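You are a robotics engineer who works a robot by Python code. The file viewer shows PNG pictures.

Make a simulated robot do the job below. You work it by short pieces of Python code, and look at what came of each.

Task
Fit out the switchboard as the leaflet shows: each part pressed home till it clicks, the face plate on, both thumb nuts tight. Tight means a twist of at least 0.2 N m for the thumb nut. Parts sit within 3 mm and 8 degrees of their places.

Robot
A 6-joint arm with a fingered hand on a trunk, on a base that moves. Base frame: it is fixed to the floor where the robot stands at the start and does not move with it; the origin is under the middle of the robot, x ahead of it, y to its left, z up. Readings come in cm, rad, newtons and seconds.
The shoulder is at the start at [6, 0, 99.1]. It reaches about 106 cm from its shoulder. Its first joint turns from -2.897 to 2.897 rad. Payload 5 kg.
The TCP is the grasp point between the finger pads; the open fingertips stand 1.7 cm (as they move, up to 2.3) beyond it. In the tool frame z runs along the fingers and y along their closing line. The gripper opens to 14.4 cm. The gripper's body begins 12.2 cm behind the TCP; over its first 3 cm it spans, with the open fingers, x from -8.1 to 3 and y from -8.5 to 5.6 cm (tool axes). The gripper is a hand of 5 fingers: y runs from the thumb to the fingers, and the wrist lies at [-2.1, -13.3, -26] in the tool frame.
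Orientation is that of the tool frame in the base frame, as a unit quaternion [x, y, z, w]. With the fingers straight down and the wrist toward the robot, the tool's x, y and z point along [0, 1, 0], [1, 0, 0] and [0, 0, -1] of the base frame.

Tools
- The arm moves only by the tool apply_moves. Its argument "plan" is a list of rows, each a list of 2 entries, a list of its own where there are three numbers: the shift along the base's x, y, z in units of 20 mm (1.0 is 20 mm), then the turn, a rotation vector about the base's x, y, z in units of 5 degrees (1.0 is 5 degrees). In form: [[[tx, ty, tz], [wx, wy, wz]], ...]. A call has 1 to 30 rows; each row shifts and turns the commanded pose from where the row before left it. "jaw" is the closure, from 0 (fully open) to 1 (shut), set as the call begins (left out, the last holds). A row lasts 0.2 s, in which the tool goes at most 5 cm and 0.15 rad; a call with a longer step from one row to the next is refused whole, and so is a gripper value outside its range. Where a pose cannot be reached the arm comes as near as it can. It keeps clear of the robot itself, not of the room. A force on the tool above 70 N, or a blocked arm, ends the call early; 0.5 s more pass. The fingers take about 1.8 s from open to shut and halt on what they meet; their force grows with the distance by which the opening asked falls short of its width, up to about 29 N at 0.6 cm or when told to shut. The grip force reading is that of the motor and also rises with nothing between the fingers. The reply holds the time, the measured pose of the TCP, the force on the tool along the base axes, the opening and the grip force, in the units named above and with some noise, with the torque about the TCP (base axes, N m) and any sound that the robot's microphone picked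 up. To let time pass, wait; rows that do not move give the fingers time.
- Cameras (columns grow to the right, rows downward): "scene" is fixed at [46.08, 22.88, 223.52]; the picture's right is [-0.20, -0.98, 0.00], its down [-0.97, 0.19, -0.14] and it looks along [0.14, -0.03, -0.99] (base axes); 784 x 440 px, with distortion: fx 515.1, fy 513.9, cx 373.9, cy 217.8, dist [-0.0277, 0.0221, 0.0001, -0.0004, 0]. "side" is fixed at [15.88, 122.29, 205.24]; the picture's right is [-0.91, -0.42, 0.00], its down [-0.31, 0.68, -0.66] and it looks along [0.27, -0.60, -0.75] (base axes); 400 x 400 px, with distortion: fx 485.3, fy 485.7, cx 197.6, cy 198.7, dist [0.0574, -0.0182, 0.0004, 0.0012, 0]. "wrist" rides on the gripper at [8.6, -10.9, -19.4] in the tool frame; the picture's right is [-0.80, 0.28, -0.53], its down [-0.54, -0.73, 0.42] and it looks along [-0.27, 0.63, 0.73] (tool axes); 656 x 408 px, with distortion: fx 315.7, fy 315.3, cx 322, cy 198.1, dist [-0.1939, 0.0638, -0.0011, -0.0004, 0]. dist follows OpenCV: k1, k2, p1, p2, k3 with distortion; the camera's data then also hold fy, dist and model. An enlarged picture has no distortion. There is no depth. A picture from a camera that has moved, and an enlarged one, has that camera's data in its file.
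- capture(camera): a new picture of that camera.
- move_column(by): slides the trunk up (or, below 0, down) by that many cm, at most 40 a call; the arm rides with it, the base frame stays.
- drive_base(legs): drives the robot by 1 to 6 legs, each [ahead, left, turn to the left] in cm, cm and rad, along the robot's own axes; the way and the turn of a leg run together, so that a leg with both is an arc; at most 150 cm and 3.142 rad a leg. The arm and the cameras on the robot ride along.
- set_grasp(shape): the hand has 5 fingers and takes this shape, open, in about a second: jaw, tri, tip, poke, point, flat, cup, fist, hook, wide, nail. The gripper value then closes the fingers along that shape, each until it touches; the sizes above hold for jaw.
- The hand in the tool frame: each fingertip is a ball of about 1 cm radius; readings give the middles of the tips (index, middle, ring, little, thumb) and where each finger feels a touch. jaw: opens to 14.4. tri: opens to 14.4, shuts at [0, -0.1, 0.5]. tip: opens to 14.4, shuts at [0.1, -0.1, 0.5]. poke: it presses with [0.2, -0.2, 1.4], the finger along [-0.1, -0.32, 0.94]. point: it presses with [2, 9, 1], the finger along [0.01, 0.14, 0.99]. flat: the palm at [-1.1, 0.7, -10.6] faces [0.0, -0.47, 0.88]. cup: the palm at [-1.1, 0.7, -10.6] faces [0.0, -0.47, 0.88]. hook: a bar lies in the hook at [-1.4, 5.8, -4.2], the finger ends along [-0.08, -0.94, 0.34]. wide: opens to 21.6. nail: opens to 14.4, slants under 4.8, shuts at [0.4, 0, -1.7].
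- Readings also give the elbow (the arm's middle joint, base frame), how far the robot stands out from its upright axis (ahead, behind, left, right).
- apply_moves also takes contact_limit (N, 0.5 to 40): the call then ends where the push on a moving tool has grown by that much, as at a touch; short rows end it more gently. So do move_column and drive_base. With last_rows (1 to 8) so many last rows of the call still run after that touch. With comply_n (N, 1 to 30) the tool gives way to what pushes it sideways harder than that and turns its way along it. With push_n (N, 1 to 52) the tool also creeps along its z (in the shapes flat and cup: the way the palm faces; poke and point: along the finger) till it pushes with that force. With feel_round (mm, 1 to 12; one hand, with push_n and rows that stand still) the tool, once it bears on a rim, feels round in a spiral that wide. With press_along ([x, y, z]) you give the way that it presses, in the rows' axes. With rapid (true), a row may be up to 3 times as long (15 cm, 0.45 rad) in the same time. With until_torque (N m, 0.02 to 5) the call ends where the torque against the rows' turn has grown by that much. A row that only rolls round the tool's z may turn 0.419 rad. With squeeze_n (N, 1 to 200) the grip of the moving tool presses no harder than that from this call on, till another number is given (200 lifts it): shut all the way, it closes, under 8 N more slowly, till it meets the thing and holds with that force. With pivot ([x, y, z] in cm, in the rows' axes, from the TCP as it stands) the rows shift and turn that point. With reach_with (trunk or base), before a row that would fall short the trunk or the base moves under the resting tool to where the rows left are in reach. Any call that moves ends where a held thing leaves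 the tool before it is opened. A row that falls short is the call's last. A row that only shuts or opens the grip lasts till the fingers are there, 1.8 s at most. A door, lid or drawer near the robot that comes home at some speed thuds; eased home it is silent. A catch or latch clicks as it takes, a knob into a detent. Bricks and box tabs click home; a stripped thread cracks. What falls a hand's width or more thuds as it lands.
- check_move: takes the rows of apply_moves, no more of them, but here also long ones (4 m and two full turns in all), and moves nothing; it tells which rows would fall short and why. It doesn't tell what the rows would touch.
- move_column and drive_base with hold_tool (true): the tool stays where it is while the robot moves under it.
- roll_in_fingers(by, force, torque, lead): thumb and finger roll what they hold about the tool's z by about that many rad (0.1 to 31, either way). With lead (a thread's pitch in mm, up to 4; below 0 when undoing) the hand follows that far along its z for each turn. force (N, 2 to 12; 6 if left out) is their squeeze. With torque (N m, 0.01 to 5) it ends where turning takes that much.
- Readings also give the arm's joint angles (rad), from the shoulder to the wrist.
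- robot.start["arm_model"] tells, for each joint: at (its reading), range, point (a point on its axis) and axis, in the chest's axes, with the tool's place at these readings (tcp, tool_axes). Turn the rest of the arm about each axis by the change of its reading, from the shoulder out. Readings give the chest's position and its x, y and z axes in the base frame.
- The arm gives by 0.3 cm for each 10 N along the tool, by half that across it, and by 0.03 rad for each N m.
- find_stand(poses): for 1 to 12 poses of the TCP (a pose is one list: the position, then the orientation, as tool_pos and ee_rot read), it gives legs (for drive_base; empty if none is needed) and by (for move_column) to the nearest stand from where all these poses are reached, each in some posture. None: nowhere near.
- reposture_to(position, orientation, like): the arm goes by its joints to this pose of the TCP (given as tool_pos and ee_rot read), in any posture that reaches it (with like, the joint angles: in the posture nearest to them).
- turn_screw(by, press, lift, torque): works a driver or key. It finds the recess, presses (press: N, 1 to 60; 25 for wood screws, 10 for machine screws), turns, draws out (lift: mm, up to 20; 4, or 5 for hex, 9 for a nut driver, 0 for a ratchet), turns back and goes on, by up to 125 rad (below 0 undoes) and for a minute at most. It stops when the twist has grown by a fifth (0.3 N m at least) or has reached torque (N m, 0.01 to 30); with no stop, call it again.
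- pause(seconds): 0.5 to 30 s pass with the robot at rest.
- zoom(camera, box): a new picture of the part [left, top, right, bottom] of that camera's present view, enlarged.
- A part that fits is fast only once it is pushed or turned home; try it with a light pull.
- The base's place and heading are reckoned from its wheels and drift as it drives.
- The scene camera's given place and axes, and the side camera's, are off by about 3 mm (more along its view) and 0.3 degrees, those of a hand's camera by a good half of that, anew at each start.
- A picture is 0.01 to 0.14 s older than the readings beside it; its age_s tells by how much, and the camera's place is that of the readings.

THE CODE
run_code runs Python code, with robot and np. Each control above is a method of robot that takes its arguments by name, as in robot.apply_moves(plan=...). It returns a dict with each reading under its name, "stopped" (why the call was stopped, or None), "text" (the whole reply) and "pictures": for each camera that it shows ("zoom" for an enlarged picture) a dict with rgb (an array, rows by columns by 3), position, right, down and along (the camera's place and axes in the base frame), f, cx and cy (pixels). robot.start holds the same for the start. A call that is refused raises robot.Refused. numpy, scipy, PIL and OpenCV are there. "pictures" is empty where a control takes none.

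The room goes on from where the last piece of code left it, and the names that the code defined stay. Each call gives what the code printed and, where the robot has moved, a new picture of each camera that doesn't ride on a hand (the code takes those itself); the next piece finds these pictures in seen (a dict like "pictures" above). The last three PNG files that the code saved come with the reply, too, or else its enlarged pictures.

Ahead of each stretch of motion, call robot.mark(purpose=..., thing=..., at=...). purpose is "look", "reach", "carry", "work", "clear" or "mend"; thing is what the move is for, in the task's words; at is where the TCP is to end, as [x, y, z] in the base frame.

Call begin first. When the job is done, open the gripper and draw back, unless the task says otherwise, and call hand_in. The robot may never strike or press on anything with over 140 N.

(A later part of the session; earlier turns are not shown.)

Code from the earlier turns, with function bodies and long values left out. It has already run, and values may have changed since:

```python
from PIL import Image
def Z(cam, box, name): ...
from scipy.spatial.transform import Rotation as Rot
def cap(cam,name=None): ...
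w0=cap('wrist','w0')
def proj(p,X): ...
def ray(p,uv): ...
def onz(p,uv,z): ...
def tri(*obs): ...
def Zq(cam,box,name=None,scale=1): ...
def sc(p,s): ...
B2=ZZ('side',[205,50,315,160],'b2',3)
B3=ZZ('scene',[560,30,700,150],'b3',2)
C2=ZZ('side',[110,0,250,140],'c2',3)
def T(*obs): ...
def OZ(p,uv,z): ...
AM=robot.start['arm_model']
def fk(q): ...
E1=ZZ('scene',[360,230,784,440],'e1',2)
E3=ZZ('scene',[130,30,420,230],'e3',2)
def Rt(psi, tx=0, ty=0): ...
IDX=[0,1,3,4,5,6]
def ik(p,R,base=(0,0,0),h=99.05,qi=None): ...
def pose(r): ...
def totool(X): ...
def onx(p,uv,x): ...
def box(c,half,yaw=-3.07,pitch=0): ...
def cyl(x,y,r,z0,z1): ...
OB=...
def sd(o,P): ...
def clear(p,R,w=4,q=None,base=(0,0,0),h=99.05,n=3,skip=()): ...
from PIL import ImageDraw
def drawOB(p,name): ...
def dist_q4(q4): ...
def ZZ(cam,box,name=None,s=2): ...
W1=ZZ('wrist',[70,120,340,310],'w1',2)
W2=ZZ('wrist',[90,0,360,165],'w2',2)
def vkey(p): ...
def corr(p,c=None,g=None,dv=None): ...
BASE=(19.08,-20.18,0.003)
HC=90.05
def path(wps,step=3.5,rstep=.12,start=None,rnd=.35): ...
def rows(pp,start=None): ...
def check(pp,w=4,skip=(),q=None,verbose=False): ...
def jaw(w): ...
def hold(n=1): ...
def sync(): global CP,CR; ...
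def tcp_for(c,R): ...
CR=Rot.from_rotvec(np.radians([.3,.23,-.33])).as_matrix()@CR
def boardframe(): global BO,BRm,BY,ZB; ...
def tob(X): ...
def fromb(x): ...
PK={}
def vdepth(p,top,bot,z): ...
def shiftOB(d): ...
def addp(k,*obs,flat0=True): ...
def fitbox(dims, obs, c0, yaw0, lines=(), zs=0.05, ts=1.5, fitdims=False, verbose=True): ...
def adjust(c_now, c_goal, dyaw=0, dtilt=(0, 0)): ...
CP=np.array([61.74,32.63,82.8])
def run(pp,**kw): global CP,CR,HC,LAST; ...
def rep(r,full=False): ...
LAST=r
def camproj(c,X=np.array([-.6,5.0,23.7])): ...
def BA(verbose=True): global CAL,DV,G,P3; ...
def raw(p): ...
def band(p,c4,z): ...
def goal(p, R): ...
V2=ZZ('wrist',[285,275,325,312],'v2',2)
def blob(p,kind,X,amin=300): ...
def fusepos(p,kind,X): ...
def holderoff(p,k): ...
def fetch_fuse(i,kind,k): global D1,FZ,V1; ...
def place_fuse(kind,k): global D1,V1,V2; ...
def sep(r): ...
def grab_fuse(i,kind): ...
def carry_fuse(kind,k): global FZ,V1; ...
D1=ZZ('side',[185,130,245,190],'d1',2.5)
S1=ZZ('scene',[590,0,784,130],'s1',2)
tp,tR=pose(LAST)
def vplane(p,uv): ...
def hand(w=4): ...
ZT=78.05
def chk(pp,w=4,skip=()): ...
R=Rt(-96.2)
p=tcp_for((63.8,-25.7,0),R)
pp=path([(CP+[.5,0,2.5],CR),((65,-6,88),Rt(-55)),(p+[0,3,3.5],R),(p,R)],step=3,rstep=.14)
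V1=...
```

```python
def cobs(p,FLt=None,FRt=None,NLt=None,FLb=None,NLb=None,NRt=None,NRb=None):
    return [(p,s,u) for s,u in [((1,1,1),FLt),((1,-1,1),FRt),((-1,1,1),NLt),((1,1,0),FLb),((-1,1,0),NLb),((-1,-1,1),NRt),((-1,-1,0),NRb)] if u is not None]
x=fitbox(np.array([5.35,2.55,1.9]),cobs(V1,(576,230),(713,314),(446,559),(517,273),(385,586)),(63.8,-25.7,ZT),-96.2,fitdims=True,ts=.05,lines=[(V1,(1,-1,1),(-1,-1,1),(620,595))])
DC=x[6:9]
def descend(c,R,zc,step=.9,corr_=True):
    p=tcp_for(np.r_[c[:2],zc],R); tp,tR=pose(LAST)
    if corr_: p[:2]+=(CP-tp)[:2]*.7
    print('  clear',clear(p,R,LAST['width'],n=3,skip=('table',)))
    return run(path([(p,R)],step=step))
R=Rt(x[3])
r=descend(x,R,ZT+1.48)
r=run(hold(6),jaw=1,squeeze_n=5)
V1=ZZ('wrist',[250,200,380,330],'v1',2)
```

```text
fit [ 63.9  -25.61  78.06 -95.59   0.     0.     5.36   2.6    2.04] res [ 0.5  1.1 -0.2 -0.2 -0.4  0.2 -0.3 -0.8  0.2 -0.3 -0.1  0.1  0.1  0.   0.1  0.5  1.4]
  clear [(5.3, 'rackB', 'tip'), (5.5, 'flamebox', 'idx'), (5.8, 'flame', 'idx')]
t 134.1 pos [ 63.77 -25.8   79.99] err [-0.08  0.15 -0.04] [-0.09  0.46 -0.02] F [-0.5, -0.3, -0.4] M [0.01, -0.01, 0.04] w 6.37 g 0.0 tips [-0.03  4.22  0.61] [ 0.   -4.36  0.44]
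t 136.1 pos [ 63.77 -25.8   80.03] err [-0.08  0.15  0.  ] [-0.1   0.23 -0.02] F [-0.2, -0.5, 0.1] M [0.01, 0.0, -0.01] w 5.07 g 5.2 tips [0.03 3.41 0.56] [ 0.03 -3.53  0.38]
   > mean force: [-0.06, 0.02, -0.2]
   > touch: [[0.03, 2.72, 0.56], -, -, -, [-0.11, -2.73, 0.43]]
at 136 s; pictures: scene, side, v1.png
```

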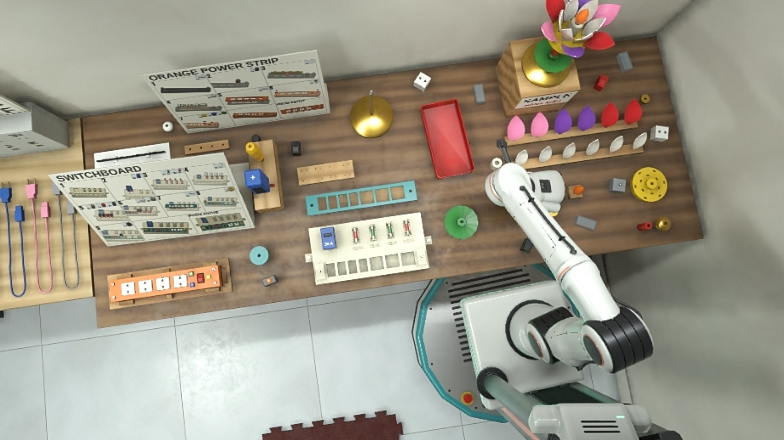

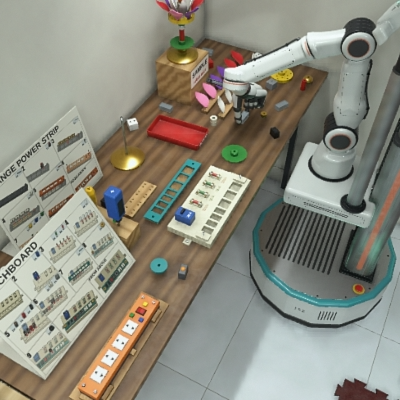

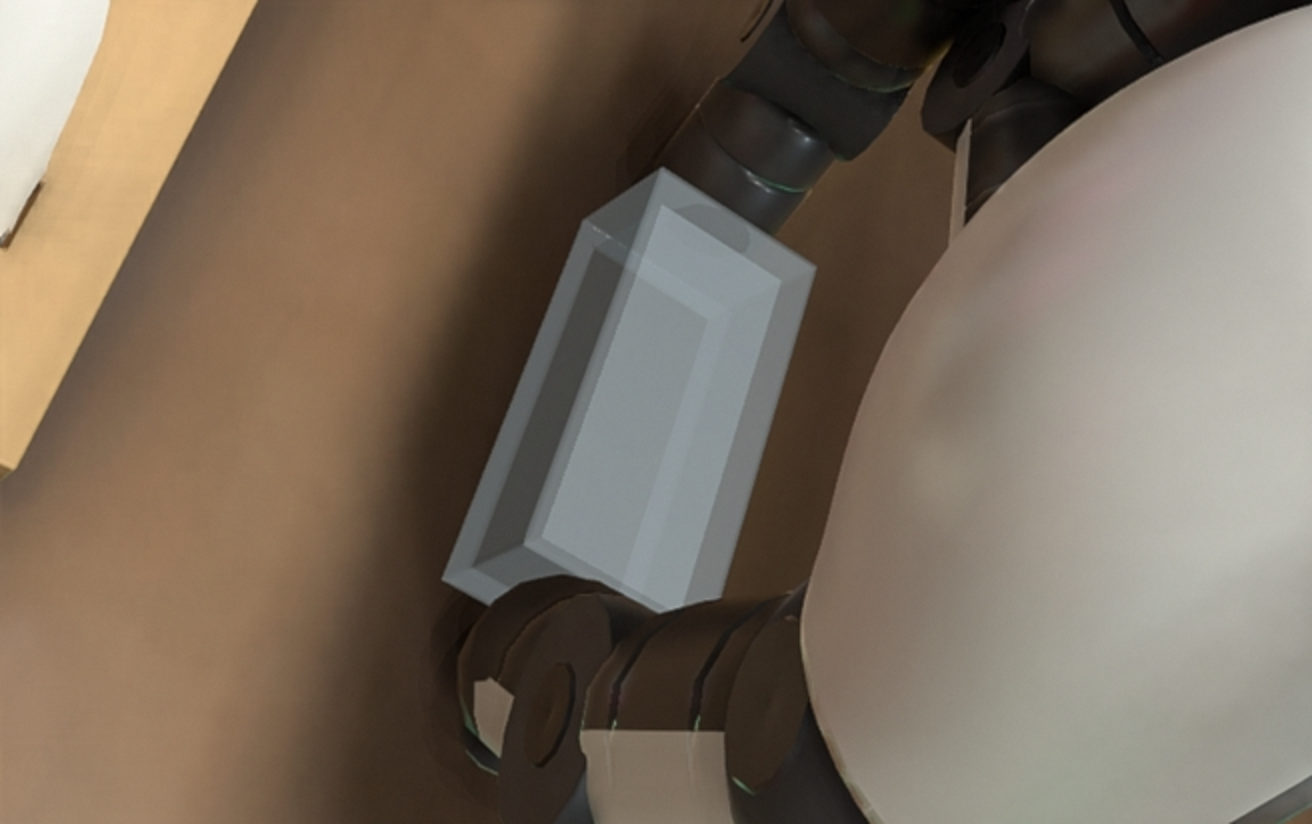

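```python
def inhand(x):
    tp,tR=pose(LAST); Ro=Rot.from_rotvec(np.radians([x[4],x[5],0])).as_matrix()@Rot.from_euler('z',x[3],degrees=True).as_matrix()
    return tR.T@(x[:3]-tp), tR.T@Ro
def toolfor(IH,c,yaw):
    Ro=Rot.from_euler('z',yaw,degrees=True).as_matrix(); R=Ro@IH[1].T; return np.array(c)-R@IH[0],R
def objnow(IH):
    tp,tR=pose(LAST); Ro=tR@IH[1]; return tp+tR@IH[0],np.degrees(np.arctan2(Ro[1,0],Ro[0,0]))
x=fitbox(DC,cobs(V1,(661,166),(817,268),(523,544),(583,221),(442,578)),(63.8,-25.7,ZT),-96,ts=.05,lines=[(V1,(1,-1,1),(-1,-1,1),(722,598))])
IH=inhand(x); print(IH[0])
p,R=toolfor(IH,fromb(PK['f1']*[1,1,0]+[0,0,1.75]),BY)
robot.mark(purpose='carry',thing='fuse cover',at=[float(p[0]),float(p[1]),82.4])
pp=path([(CP+[0,0,3.5],CR),((65,-18,87),Rt(-85)),((65,5,88),Rt(-35)),(p+[0,-3,2.5],R),(p,R)],step=2.8,rstep=.13)
if chk(pp,5.3):
    r=run(pp)
    V1=ZZ('wrist',[250,200,380,330],'v1',2)
    D1=ZZ('side',[178,185,216,223],'d1',2)
```

```text
fit [ 63.75 -25.78  78.11 -95.37  -0.     0.  ] res [-0.   1.5 -0.6 -0.1  0.4 -0.6  0.1 -0.5  0.8  0.2  1.   1.2 -0.   0. ]
[-0.01 -0.02  1.92]
rows 22 ikerr 0.00 maxdq 0.07 min|q6| 1.14 qend [-1.09  0.2   1.82 -1.04  1.14  1.22] [(3.2, 'table', 'idx', (64, -26, 81)), (3.6, 'board', 'idx', (61, 25, 84)), (4.5, 'breaker', 'idx', (61, 25, 84)), (5.5, 'rackB', 'tip', (64, -26, 81))]
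every row is in reach
t 141.0 pos [61.22 25.19 83.85] err [-0.17  0.14 -0.15] [-0.43 -0.2  -0.2 ] F [-0.2, -0.4, 0.1] M [-0.04, -0.01, -0.05] w 5.07 g 4.8 tips [0.03 3.41 0.56] [ 0.03 -3.53  0.38]
   > touch: [[0.0, 2.63, 0.37], -, -, -, [0.0, -2.74, 0.38]]
at 141 s; pictures: scene, side, v1.png, d1.png
```

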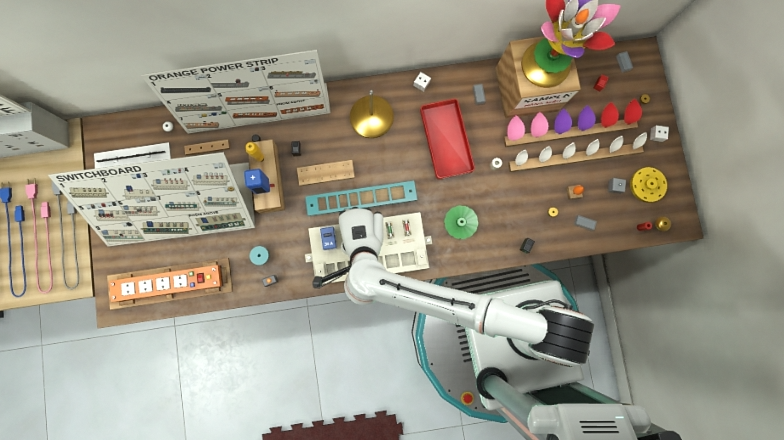

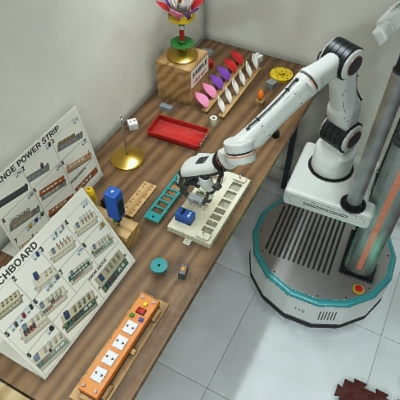

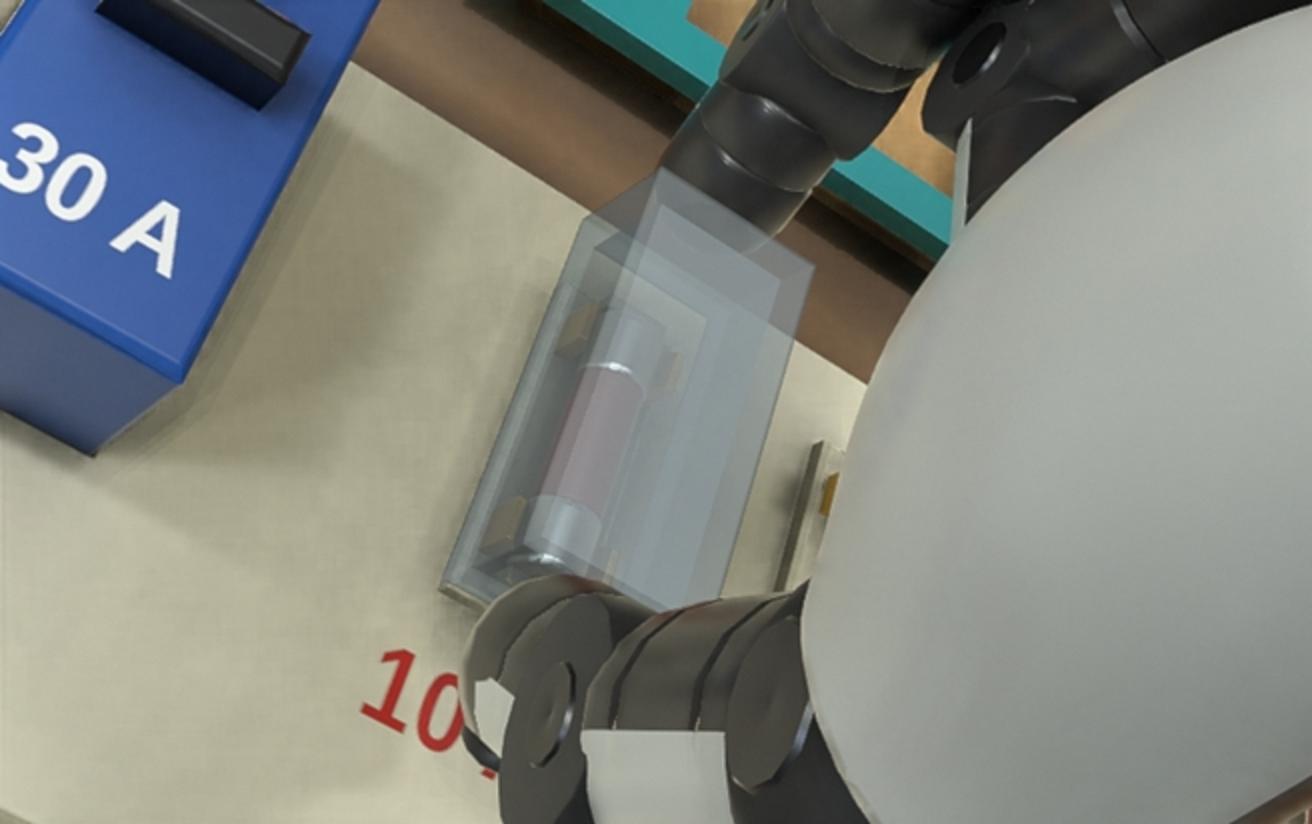

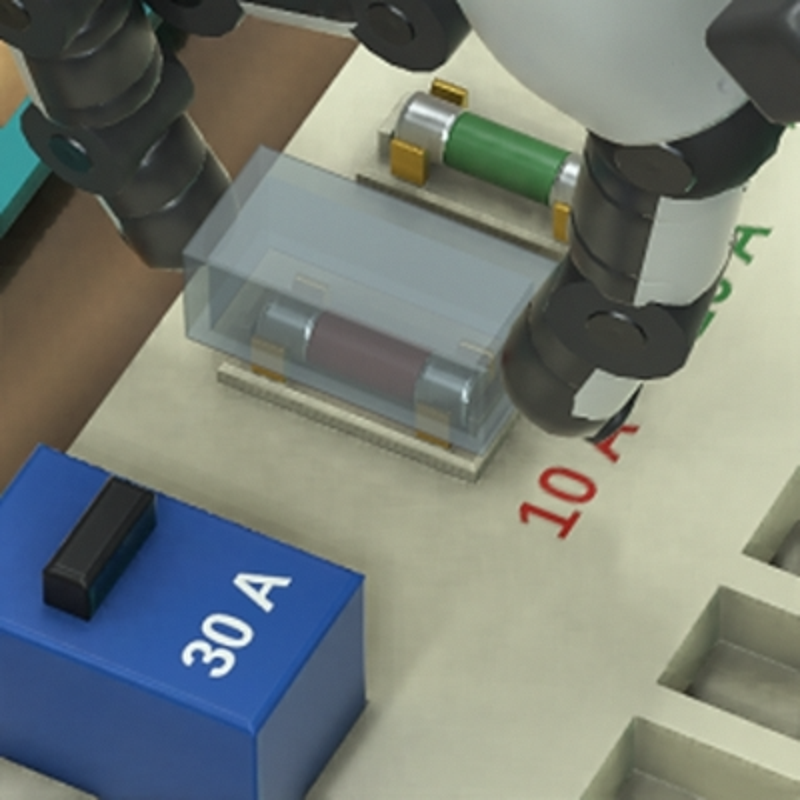

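```python
def boardoff(p,L):
    o=[tob(onz(raw(p),uv,ZB+X[2]))-X for X,uv in [(np.array(a,float),b) for a,b in L]]; print('  board offs',np.array(o)[:,:2].tolist() and np.round(np.array(o)[:,:2],2).tolist()); return np.mean(o,0)*[1,1,0]
def hc(k,sx,sy,z=.3): return [4.08+sx*2.37,PK[k][1]+sy*.95,z]
off=boardoff(V1,[(hc('f1',-1,1,0),(438,589)),(hc('f2',1,1,.27),(818,441)),([1.16,8.65,0],(94,458)),([4.08,2.97,1.15],(592,433))])
c,y=objnow(IH); print(tob(c),y-BY)
print('side',tob(OZ(D1,(187,341),c[2])),tob(OZ(D1,(482,455),c[2])),'plate',tob(OZ(D1,(218,377),ZB)),tob(OZ(D1,(477,481),ZB)))
def lower(c,y,goalb,off,yawgoal,ztravel,limit,first=.4,step=.25):
    tgt=fromb(np.array(goalb)*[1,1,0]+off); tgt[2]=c[2]; dy=((yawgoal-y+90)%180)-90
    p,R=adjust(c,tgt,dy); print('  shift',p-CP,dy)
    return run(path([(p-[0,0,first],R),(p-[0,0,ztravel],R)],step=step),contact_limit=limit)
robot.mark(purpose='work',thing='fuse cover',at=[61.4,25.1,82.3])
r=lower(c,y,PK['f1'],off,BY,2.2,4)
print(tob(objnow(IH)[0]))
V1=ZZ('wrist',[250,200,380,330],'v1',2)
D1=ZZ('side',[178,185,216,223],'d1',2)
```

```text
board offs [[-0.08, -0.1], [-0.2, -0.07], [-0.11, -0.11], [-0.04, 0.03]]
[3.91 3.08 1.6 ] -0.19602400652290308
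side [6.6  4.65 1.6 ] [1.31 4.57 1.6 ] plate [6.48 3.89 0.  ] [1.75 3.89 0.  ]
  shift [ 0.05 -0.18  0.  ] 0.19602400652290441
t 143.4 pos [61.38 25.06 82.26] err [-0.06  0.18  0.  ] [-0.34 -0.12  0.09] F [-0.2, -0.1, 0.9] M [0.0, -0.03, 0.0] w 5.13 g 4.5 tips [-0.07  3.5   0.55] [ 0.09 -3.58  0.35]
   > touch: [[0.07, 2.72, 0.54], -, -, -, [0.06, -2.61, 0.41]]
   > heard: snap
   > stopped in row 10: the force on the tool changed by as much as was asked; the commanded pose now lies on the row's line, as far along as the tool got
[4.08 2.96 0.01]
at 143 s; pictures: scene, side, v1.png, d1.png
```

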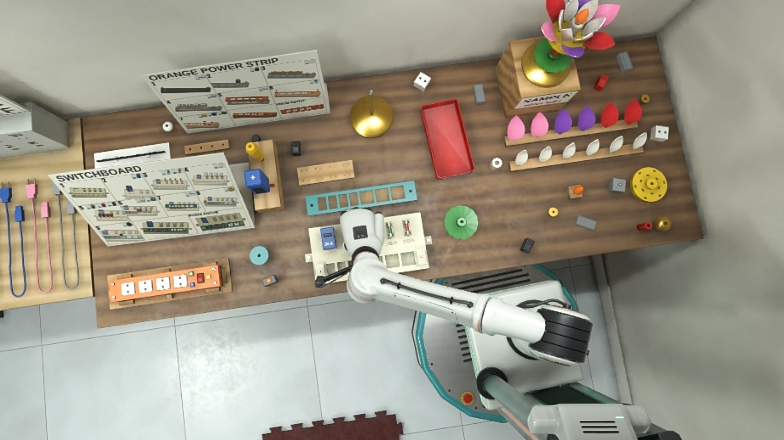

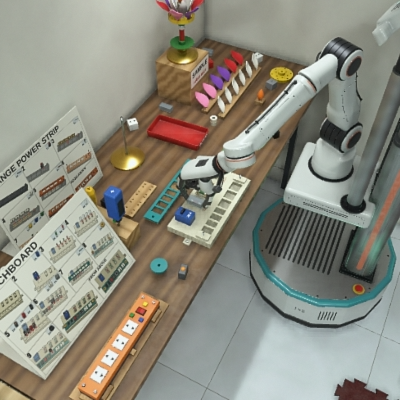

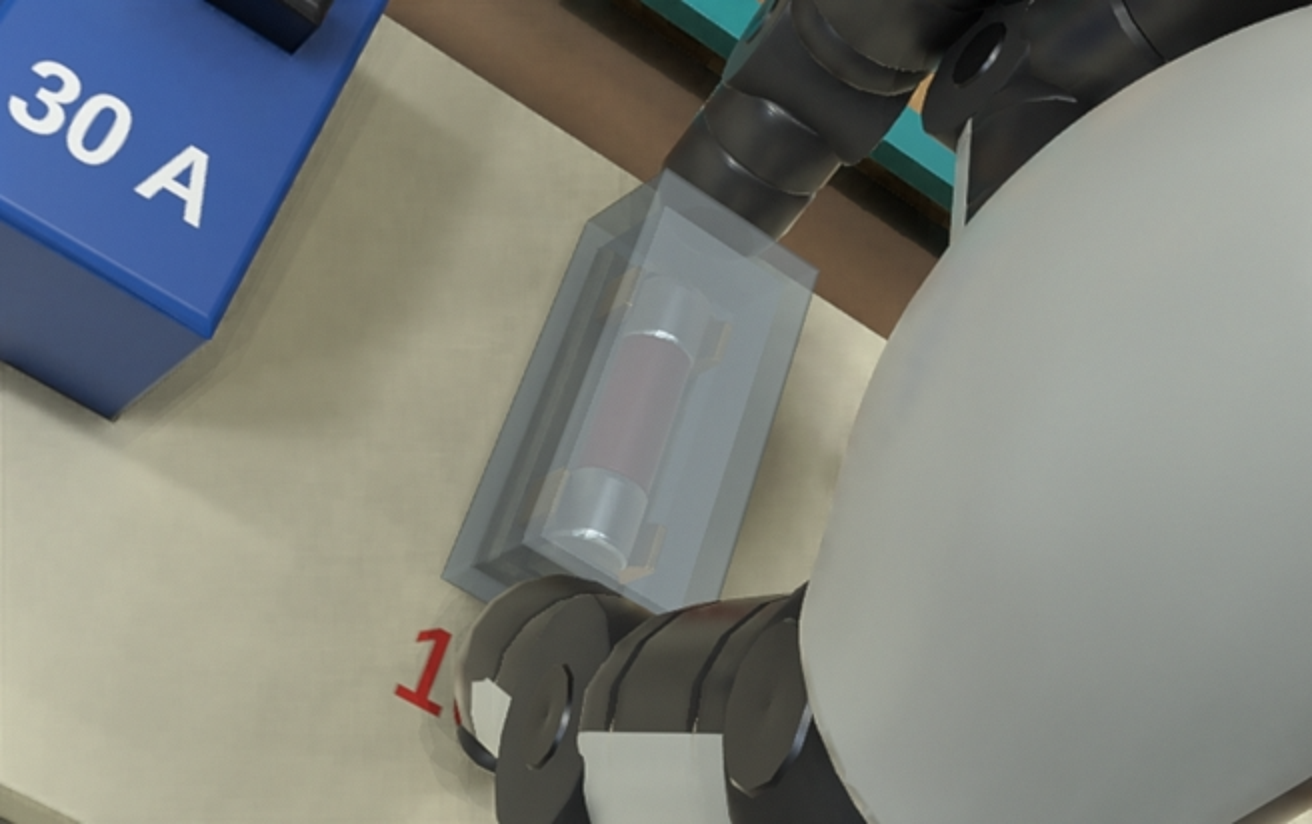

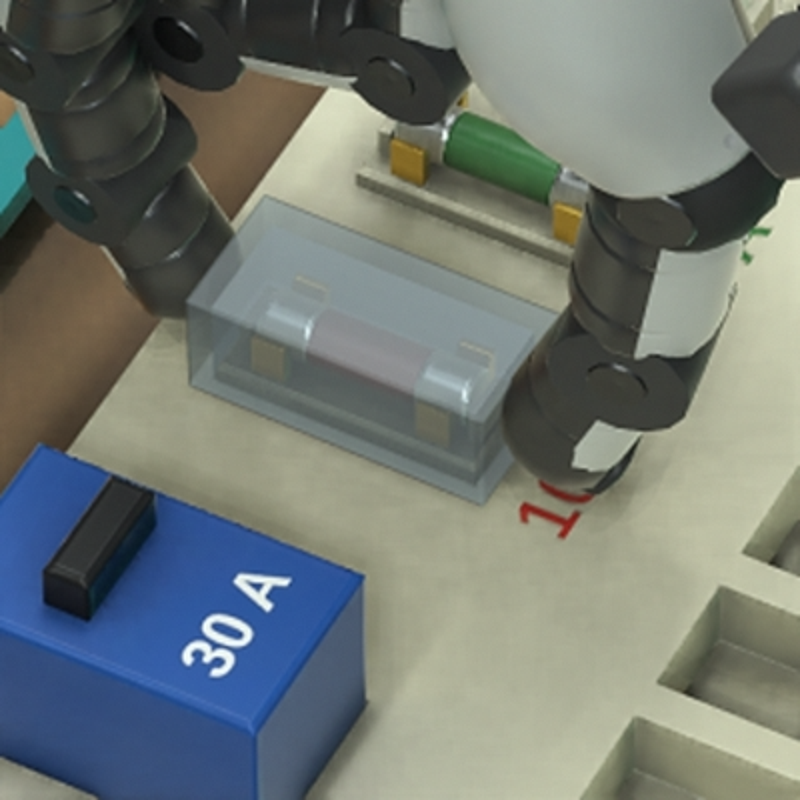

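```python
r=run(path([(CP+[0,0,.3],CR)],step=.15)+[(CP+[0,0,.3],CR)]*2,contact_limit=3)
print(tob(objnow(IH)[0]))
if tob(objnow(IH)[0])[2]<.2:
    robot.mark(purpose='clear',thing='fuse cover',at=[61.4,25,85.5])
    r=run(hold(1),jaw=jaw(6.3))
    R=Rt(-120); p=tcp_for((52.0,-39.2,0),R); p[2]=83
    robot.mark(purpose='reach',thing='fuse cover',at=[float(p[0]),float(p[1]),80.0])
    pp=path([(CP+[0,0,3.5],CR),((64,15,88),Rt(-20)),((64,-8,89),Rt(-70)),((57,-29,89),Rt(-110)),(p+[0,1,4],R),(p,R)],step=3.3,rstep=.14)
    if chk(pp,6.4):
        r=run(pp)
        V1=ZZ('wrist',[240,200,380,340],'v1',2)
```

```text
t 144.6 pos [61.38 25.08 82.31] err [-0.06  0.2   0.  ] [-0.34 -0.12  0.09] F [-0.3, -0.2, -2.7] M [0.02, -0.01, -0.04] w 5.1 g 4.9 tips [-0.07  3.5   0.55] [-0.08 -3.6   0.38]
   > touch: [[-0.05, 2.62, 0.51], -, -, -, [0.05, -2.66, 0.44]]
   > stopped in row 3: the force on the tool changed by as much as was asked; the commanded pose now lies on the row's line, as far along as the tool got
[4.07 2.98 0.06]
t 146.1 pos [61.4  25.06 82.5 ] err [-0.04  0.18  0.19] [-0.34 -0.12  0.09] F [-0.1, -0.3, -0.7] M [-0.01, 0.0, -0.01] w 6.35 g 0.1 tips [0.   4.22 0.62] [ 0.02 -4.36  0.43]
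   > mean force: [-0.3, 0.06, -0.59]
rows 24 ikerr 0.00 maxdq 0.10 min|q6| 1.14 qend [ 0.21 -0.27  2.34 -1.11  1.61  1.64] [(3.6, 'board', 'idx', (61, 25, 84)), (4.8, 'breaker', 'idx', (61, 25, 84)), (4.8, 'flame', 'thumb', (52, -39, 83)), (4.8, 'table', 'idx', (52, -39, 83))]
every row is in reach
t 151.9 pos [ 51.63 -39.43  83.11] err [-0.16 -0.03  0.11] [-0.02  0.36  0.09] F [-0.1, 0.4, -0.1] M [0.01, 0.02, 0.0] w 6.38 g 0.0 tips [0.   4.22 0.62] [ 0.02 -4.36  0.43]
at 152 s; pictures: scene, side, v1.png
```

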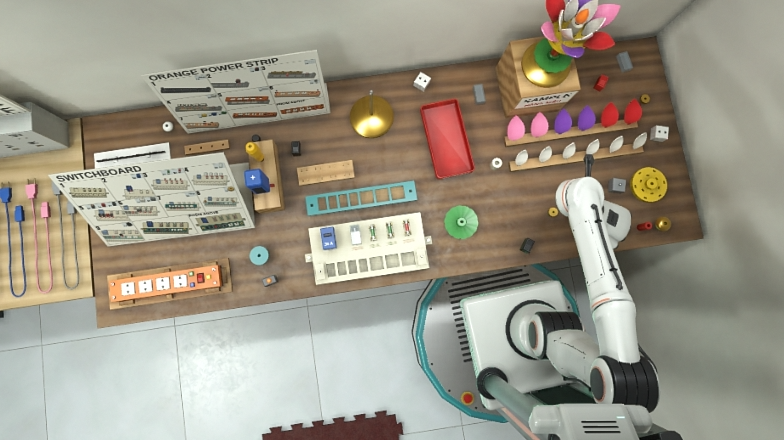

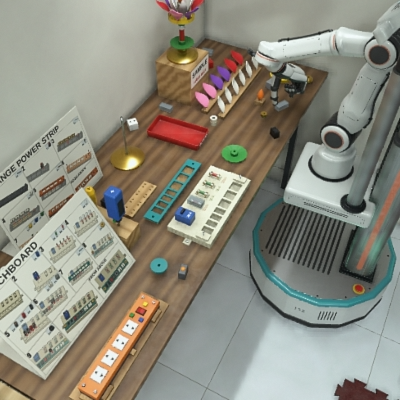

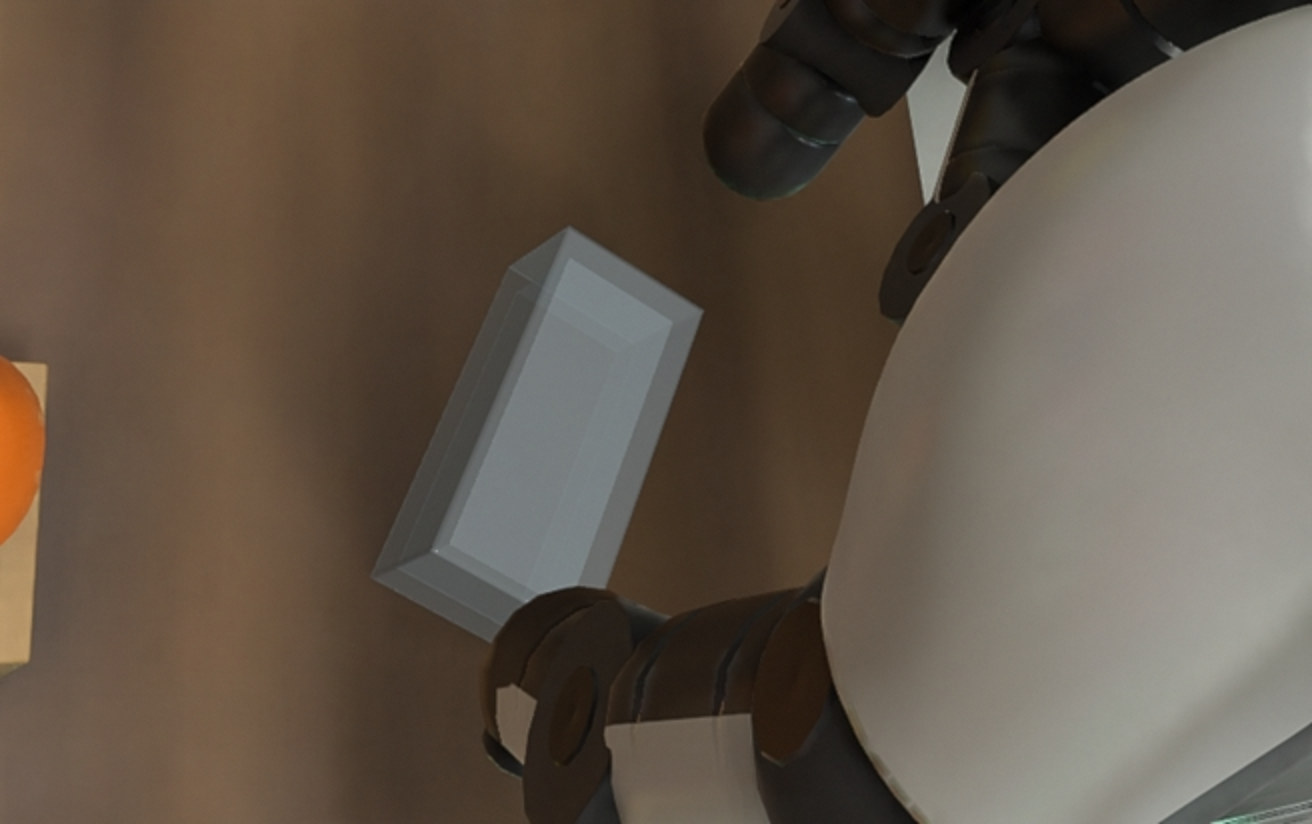

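```python
from scipy.optimize import minimize
from scipy.ndimage import map_coordinates, gaussian_filter
def handmask(p,X):
    # True for points hidden by the hand
    if p['cam']!='wrist': return np.zeros(len(X),bool)
    tp,tR=p.get('tool',pose(LAST)); N,S=hand(p.get('w',max(sep(LAST)-2.1,0))); C=tp+S[:,:3]@tR.T; keep=np.array([n not in('cam','wrist','flange') for n in N]); C=C[keep]; rad=S[keep,3]+.15
    o=raw(p)['position']; d=X-o; L=np.linalg.norm(d,axis=1); d/=L[:,None]
    t=(C-o)@d.T; dist=np.sqrt(np.maximum(((C-o)**2).sum(1)[:,None]-t**2,0))
    return ((dist<rad[:,None])&(t<L[None]+.2)).any(0)
def grads(p,s):
    I=np.log(p['rgb'].astype(float)+25)
    return [[gaussian_filter(I[...,c],s,order=o) for c in range(3)] for o in((0,1),(1,0))]
def edgescore(p,q,Gd,A,Bv):
    u=proj(q,A); t=proj(q,A+Bv*.05)-u; t/=np.linalg.norm(t,axis=1)[:,None]; n=np.c_[-t[:,1],t[:,0]]
    g=np.array([map_coordinates(Gd[0][c],[u[:,1],u[:,0]],order=1)*n[:,0]+map_coordinates(Gd[1][c],[u[:,1],u[:,0]],order=1)*n[:,1] for c in range(3)])
    return np.mean(np.linalg.norm(g,axis=0)**.6)
def boxedges(d,z0=0):
    E=[]
    for sx in(1,-1):
        for sz in(0,1): E.append(((sx,-1,sz),(sx,1,sz),[(sx,0,0),(0,0,2*sz-1)]))
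    for sy in(1,-1):
        for sz in(0,1): E.append(((-1,sy,sz),(1,sy,sz),[(0,sy,0),(0,0,2*sz-1)]))
    for sx in(1,-1):
        for sy in(1,-1): E.append(((sx,sy,0),(sx,sy,1),[(sx,0,0),(0,sy,0)]))
    s=np.array([d[0]/2,d[1]/2,d[2]])
    return [(np.array(a)*s,np.array(b)*s,np.array(n,float)) for a,b,n in E]
def Rx6(x): return Rot.from_rotvec(np.radians([x[4],x[5],0])).as_matrix()@Rot.from_euler('z',x[3],degrees=True).as_matrix()
def fitedges(p,E,x0,rng=.4,yr=4,tilt=False,name=None,zmin=-99,piv=None):
    q=raw(p); x0=np.array(x0,float); R=Rx6(x0); A=[];Bv=[]
    for a,b,n in E:
        if n is not None and not any((R@nn)@(q['position']-(x0[:3]+R@(a+b)/2))>1.0 for nn in n): continue
        L=np.linalg.norm(b-a); k=max(3,int(L/.12))
        for t in np.linspace(.06,.94,k): A.append(a+(b-a)*t); Bv.append((b-a)/L)
    A=np.array(A);Bv=np.array(Bv); X=x0[:3]+A@R.T; u=proj(q,X); H,W=p['rgb'].shape[:2]
    ok=~handmask(p,X)&(u[:,0]>10)&(u[:,0]<W-10)&(u[:,1]>10)&(u[:,1]<H-10)&(X[:,2]>zmin); A=A[ok];Bv=Bv[ok]
    ppc=q['f']/((x0[:3]-q['position'])@q['along']); piv=np.zeros(3) if piv is None else np.array(piv)
    def X6(v):
        x=x0.copy(); x[0]+=v[0];x[1]+=v[1];x[3]+=v[2]*10
        if len(v)>3:
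            x[4]+=v[3]*20;x[5]+=v[4]*20; x[:3]+=R@piv-Rx6(x)@piv
        return x
    def S(v,Gd): x=X6(v); R=Rx6(x); return edgescore(p,q,Gd,x[:3]+A@R.T,Bv@R.T)
    G1=grads(p,.04*ppc); g=np.arange(-rng,rng+.01,.07); best=max(((S([a,b,c/10],G1),a,b,c/10) for a in g for b in g for c in np.arange(-yr,yr+.1,2 if yr>=2 else 1)))
    v=np.array(best[1:]); 
    if tilt: v=np.r_[v,0,0]
    for Gd in(G1,grads(p,max(1.2,.018*ppc))):
        v=minimize(lambda v:-S(v,Gd),v,method='Nelder-Mead',options=dict(initial_simplex=np.vstack([v,v+np.eye(len(v))*.04]),xatol=.003,fatol=1e-6,maxfev=400)).x
    x=X6(v)
    if name:
        im=Image.fromarray(p['rgb']); d=ImageDraw.Draw(im)
        for a in proj(q,x[:3]+A@Rx6(x).T): d.ellipse([a[0]-1.5,a[1]-1.5,a[0]+1.5,a[1]+1.5],fill=(255,0,255))
        im.save(name+'.png')
    print('  edges',x,'moved',x-x0,'n',len(A),'score %.3f'%S(v,Gd)); return x
print(fitbox(DC,cobs(V1,(570,226),(704,312),(433,551),(509,268),(371,577)),(52,-39.2,ZT),-120,ts=.05))
EC=boxedges(DC)
x=fitedges(V1,EC,[52.0,-39.2,ZT+.03,-120,0,0],name='e0')
def rect(c,hx,hy,z=0):
    V=[np.array([c[0]+a*hx,c[1]+b*hy,z]) for a,b in[(1,1),(1,-1),(-1,-1),(-1,1)]]; return [(V[i],V[(i+1)%4],None) for i in range(4)]
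PSZ={k:(1.815,1.13) for k in'1234'}|{k:(1.82,1.83) for k in'567'}
def boardfit(p,empty='1234567',name=None,extra=()):
    E=list(extra)
    for k in empty: E+=rect(PK[k],*PSZ[k])
    E+=rect((0,0),7.87,15.78)[:1] if not extra else []
    x=fitedges(p,E,[*BO,BY,0,0],rng=.28,yr=0,name=name); return x
def boardoff2(x,at):
    X=x[:3]+Rx6(x)@np.array(at,float); return (tob(X)-at)*[1,1,0]
```

```text
fit [  51.92  -39.23   78.1  -120.32   -0.01   -0.  ] res [-0.8  1.3 -0.4  0.  -0.4 -0.9  0.2  0.1  1.2 -0.3  1.1 -0.1 -0. ]
[  51.92  -39.23   78.1  -120.32   -0.01   -0.  ]
  edges [  51.94  -39.23   78.08 -120.15    0.      0.  ] moved [-0.06 -0.03  0.   -0.15  0.    0.  ] n 205 score 0.264
at 152 s; pictures: e0.png
```

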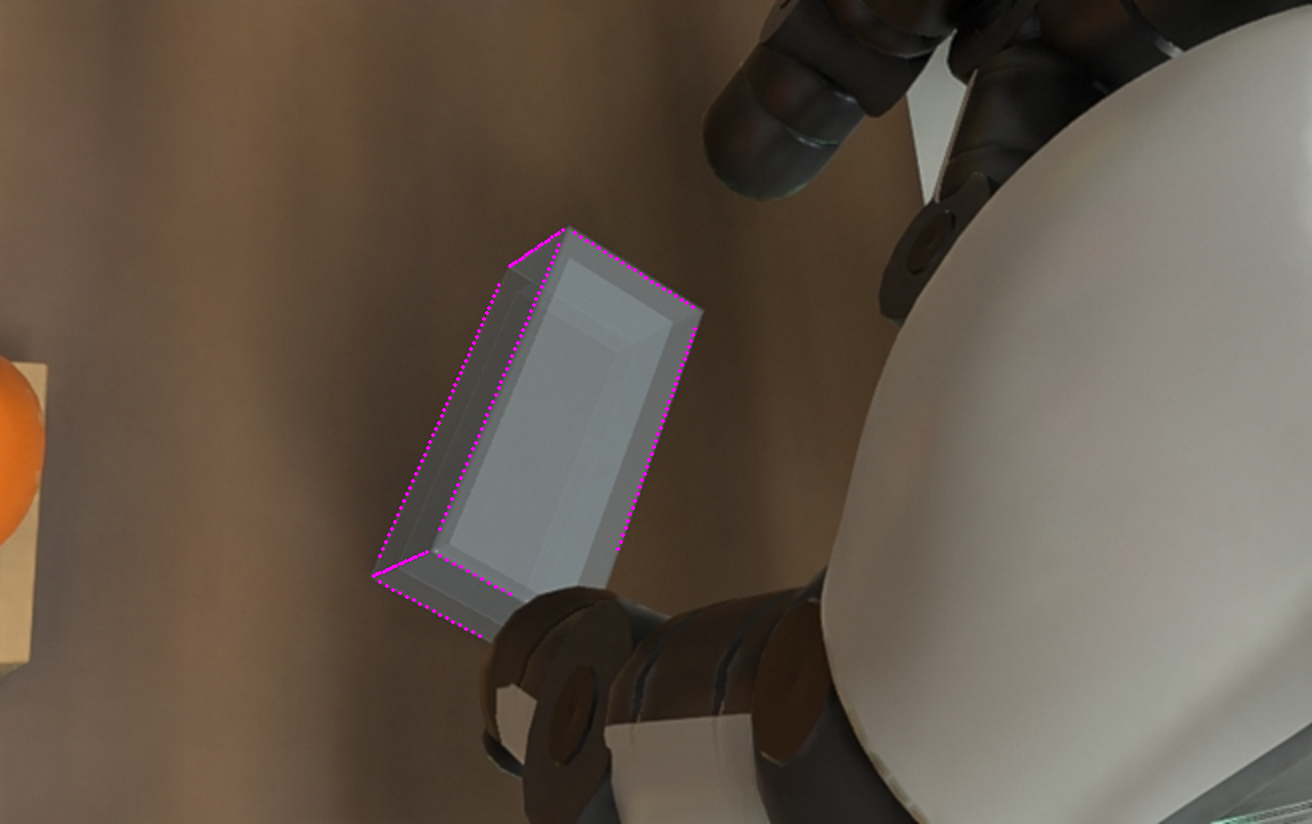

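```python
PINCH=np.array([0.03,-0.15,0.5])
def grip_cover(x,ty=0):
    global IH
    R=Rt(x[3],0,ty); r=descend(x,R,ZT+1.48+(.04 if ty else 0)); r=run(hold(6),jaw=1,squeeze_n=5)
    V=ZZ('wrist',[250,200,380,330],None,1.5); x2=fitedges(V,EC,x,name='e0'); IH=inhand(x2); print('in hand',IH[0])
    return 6.6<sep(r)<7.4
def overlook(IH,E,empty='1234567',extra=(),zmin=-99):
    global V1,V2
    V1=ZZ('wrist',[250,200,380,330],None,1.5); tp,tR=pose(LAST); Ro=tR@IH[1]; c=tp+tR@IH[0]; y=np.degrees(np.arctan2(Ro[1,0],Ro[0,0]))
    tl=np.degrees(Rot.from_matrix(Ro@Rot.from_euler('z',y,degrees=True).as_matrix().T).as_rotvec())
    x=fitedges(V1,E,[*c,y,tl[0],tl[1]],rng=.14,yr=2,name='e1',tilt=True,piv=IH[1].T@(PINCH-IH[0]),zmin=zmin)
    V2=ZZ('wrist',[110,190,400,408],None,2); xb=boardfit(V2,empty,'e2',extra); return x,xb
if grip_cover(x):
    p,R=toolfor(IH,fromb(PK['f2']*[1,1,0]+[0,0,1.8]),BY)
    robot.mark(purpose='carry',thing='fuse cover',at=[float(p[0]),float(p[1]),82.3])
    pp=path([(CP+[0,0,4.5],CR),((56,-30,88),Rt(-112)),((64,-8,88),Rt(-70)),((64,10,88),Rt(-25)),(p+[0,-2,2.5],R),(p,R)],step=3.1,rstep=.14)
    if chk(pp,5.3):
        r=run(pp); x,xb=overlook(IH,EC); print(tob(x[:3]),boardoff2(xb,PK['f2']))
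```

```text
clear [(4.3, 'flamebox', 'tip'), (4.4, 'flame', 'thumb'), (9.0, 'board', 'tip')]
t 153.3 pos [ 51.85 -39.21  80.24] err [-0.1   0.11  0.21] [-0.05  0.25  0.25] F [-0.4, -0.3, -0.5] M [0.01, 0.01, 0.01] w 6.38 g 0.0 tips [0.   4.22 0.62] [ 0.02 -4.36  0.43]
t 155.3 pos [ 51.85 -39.21  80.23] err [-0.1   0.11  0.2 ] [-0.02  0.36  0.25] F [-0.3, 1.0, 0.7] M [0.03, -0.03, -0.01] w 5.13 g 5.2 tips [-0.03  3.49  0.46] [-0.02 -3.6   0.42]
   > mean force: [0.12, 0.01, -0.05]
   > touch: [[0.03, 2.72, 0.54], -, -, -, [-0.01, -2.75, 0.37]]
  edges [  51.94  -39.2    78.08 -120.96    0.      0.  ] moved [ 0.    0.02  0.   -0.81  0.    0.  ] n 171 score 0.363
in hand [ 0.09 -0.06  2.15]
rows 24 ikerr 0.00 maxdq 0.09 min|q6| 1.07 qend [-1.04  0.07  1.96 -1.03  1.07  1.2 ] [(3.4, 'table', 'idx', (52, -39, 82)), (3.9, 'board', 'idx', (61, 20, 84)), (4.6, 'flame', 'thumb', (52, -39, 82)), (4.7, 'flamebox', 'tip', (52, -39, 82))]
every row is in reach
t 160.6 pos [60.96 20.5  84.44] err [-0.19  0.3   0.16] [-0.67  0.04 -0.2 ] F [-0.1, 0.1, -0.4] M [0.0, 0.04, 0.01] w 5.2 g 5.0 tips [-0.03  3.49  0.46] [ 0.12 -3.64  0.36]
   > touch: [[0.02, 2.72, 0.51], -, -, -, [0.03, -2.72, 0.44]]
  edges [61.01 20.82 82.29 -3.11 -0.7  -0.07] moved [ 0.1   0.27  0.    0.22 -0.03 -0.11] n 186 score 0.230
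  edges [57.14 22.36 80.33 -3.16  0.    0.  ] moved [ 0.01  0.07  0.   -0.04  0.    0.  ] n 735 score 0.369
[ 3.95 -1.26  1.96] [0.   0.07 0.  ]
at 161 s; pictures: scene, side, e0.png, e1.png, e2.png
```

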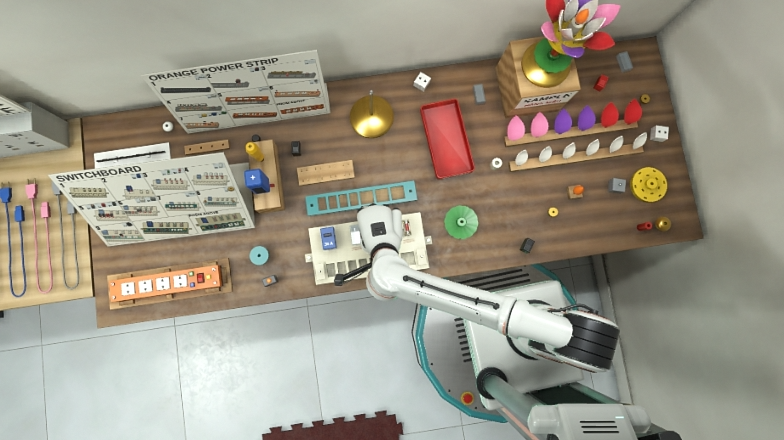

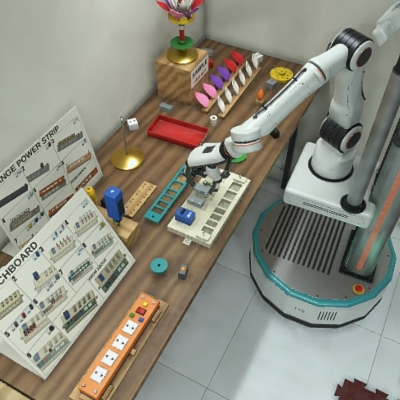

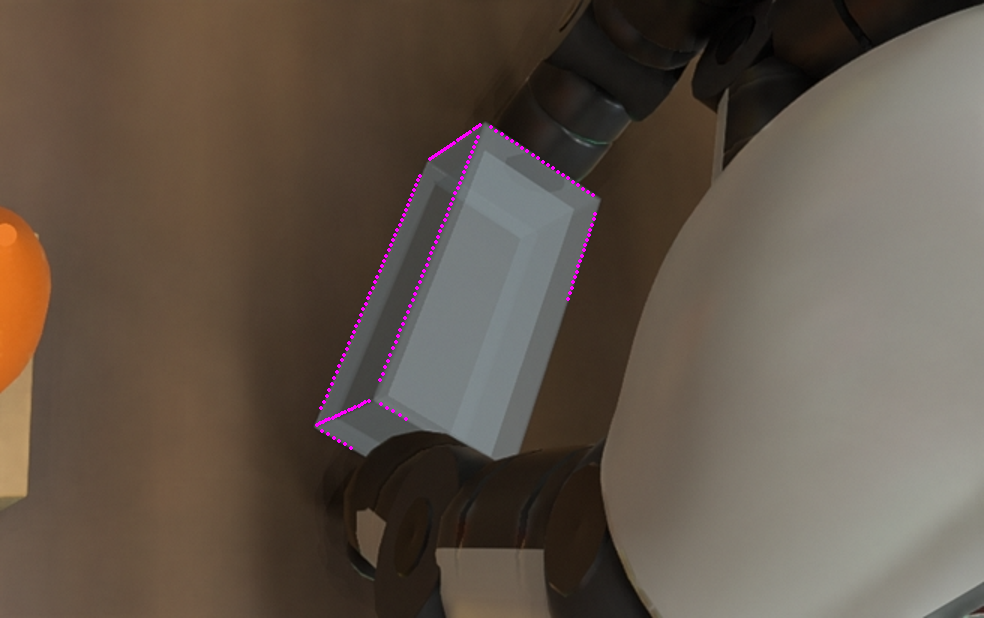

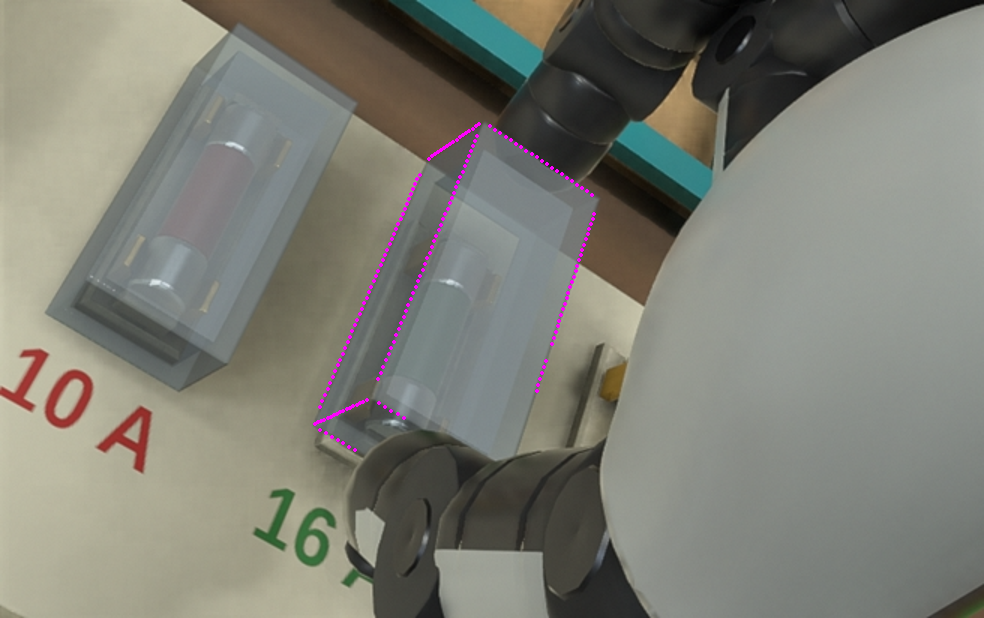

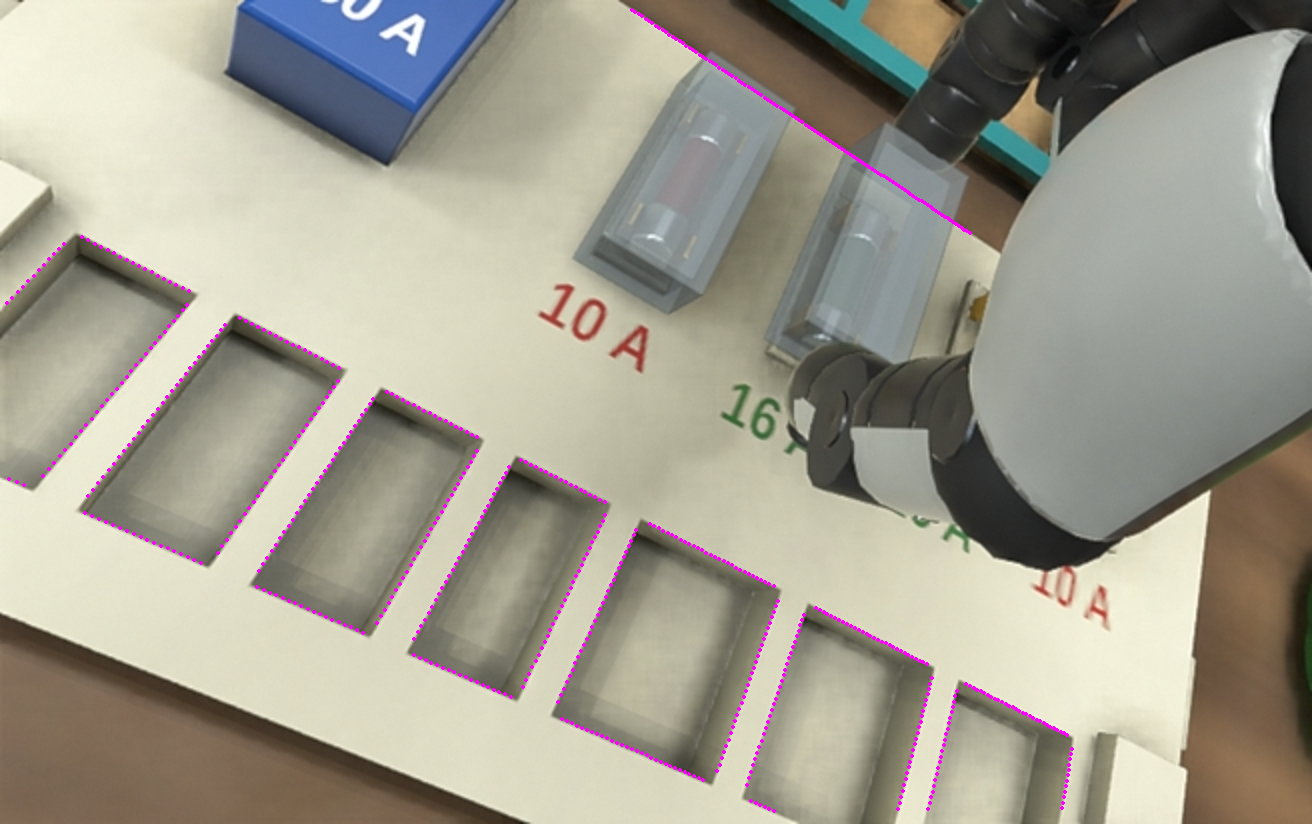

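```python
tp,tR=pose(LAST)
np.set_printoptions(precision=3)
print(tR.T@(V1['position']-tp), tR.T@V1['right'],tR.T@V1['down'],tR.T@V1['along'])
print('cmd', CR.T@(V1['position']-CP), CR.T@V1['right'],CR.T@V1['down'],CR.T@V1['along'])
print('start',(lambda t:(t[1].T@(w0['position']-t[0]),t[1].T@w0['right'],t[1].T@w0['down'],t[1].T@w0['along']))(pose(robot.start)))
print(V1['position'],V2['position'],cap('wrist')['position'],LAST['tool_pos'],LAST['ee_rot'])
np.set_printoptions(precision=2)
```

```text
[  8.641 -10.843 -19.293] [-0.796  0.287 -0.533] [-0.545 -0.724  0.423] [-0.264  0.627  0.733]
cmd [  9.198 -11.003 -19.362] [-0.79   0.285 -0.542] [-0.547 -0.726  0.416] [-0.275  0.626  0.73 ]
start (array([  8.53, -10.73, -19.46]), array([-0.797,  0.284, -0.532]), array([-0.541, -0.727,  0.422]), array([-0.267,  0.625,  0.734]))
[ 50.42  29.89 103.55] [ 50.42  29.89 103.55] [ 50.42  29.89 103.55] [60.96, 20.5, 84.44] [0.721, 0.693, -0.005, 0.007]
at 161 s; pictures: none, as the robot has not moved
```

```python
_R0=np.array(AM['tool_axes']).T
_Rc=_R0.T@np.c_[w0['right'],w0['down'],w0['along']]; _U,_,_V=np.linalg.svd(_Rc); EXR=_U@_V; EXP=np.array([8.59,-10.87,-19.42])
def campose(p):
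    R=np.c_[p['right'],p['down'],p['along']]; U,_,Vt=np.linalg.svd(R); R=U@Vt@EXR.T; return p['position']-R@EXP,R
def pose(r):
    if '_pose' not in r:
        if r is LAST: r['_pose']=campose(cap('wrist'))
        else: return np.array(r['tool_pos'],float), Rot.from_quat(r['ee_rot']).as_matrix()
    return r['_pose']
rep(LAST)
IH=inhand(x); print(IH[0])
robot.mark(purpose='work',thing='fuse cover',at=[61.1,20.1,82.4])
r=lower(x[:3],x[3],PK['f2'],boardoff2(xb,PK['f2']),BY,2.5,4,first=.5)
print(tob(objnow(IH)[0]))
V1=ZZ('wrist',[250,200,380,330],'v1',1.5)
```

```text
t 160.6 pos [61.06 20.59 84.33] err [-0.09  0.39  0.06] [-0.71 -0.04  0.08] F [-0.1, 0.1, -0.4] M [0.0, 0.04, 0.01] w 5.2 g 5.0 tips [-0.03  3.49  0.46] [ 0.12 -3.64  0.36]
   > touch: [[0.02, 2.72, 0.51], -, -, -, [0.03, -2.72, 0.44]]
[ 0.27 -0.07  2.04]
  shift [ 0.1  -0.48  0.  ] -0.011146610495202935
t 163.3 pos [61.01 20.09 82.52] err [-0.23  0.37  0.09] [-0.49 -0.06  0.1 ] F [-0.2, 0.0, 0.5] M [0.01, -0.02, -0.02] w 5.23 g 5.4 tips [-0.03  3.49  0.46] [-0.09 -3.57  0.35]
   > touch: [[-0.06, 2.67, 0.55], -, -, -, [-0.07, -2.71, 0.42]]
   > heard: snap
   > stopped in row 11: the force on the tool changed by as much as was asked; the commanded pose now lies on the row's line, as far along as the tool got
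[ 3.93 -1.75  0.15]
at 163 s; pictures: scene, side, v1.png
```

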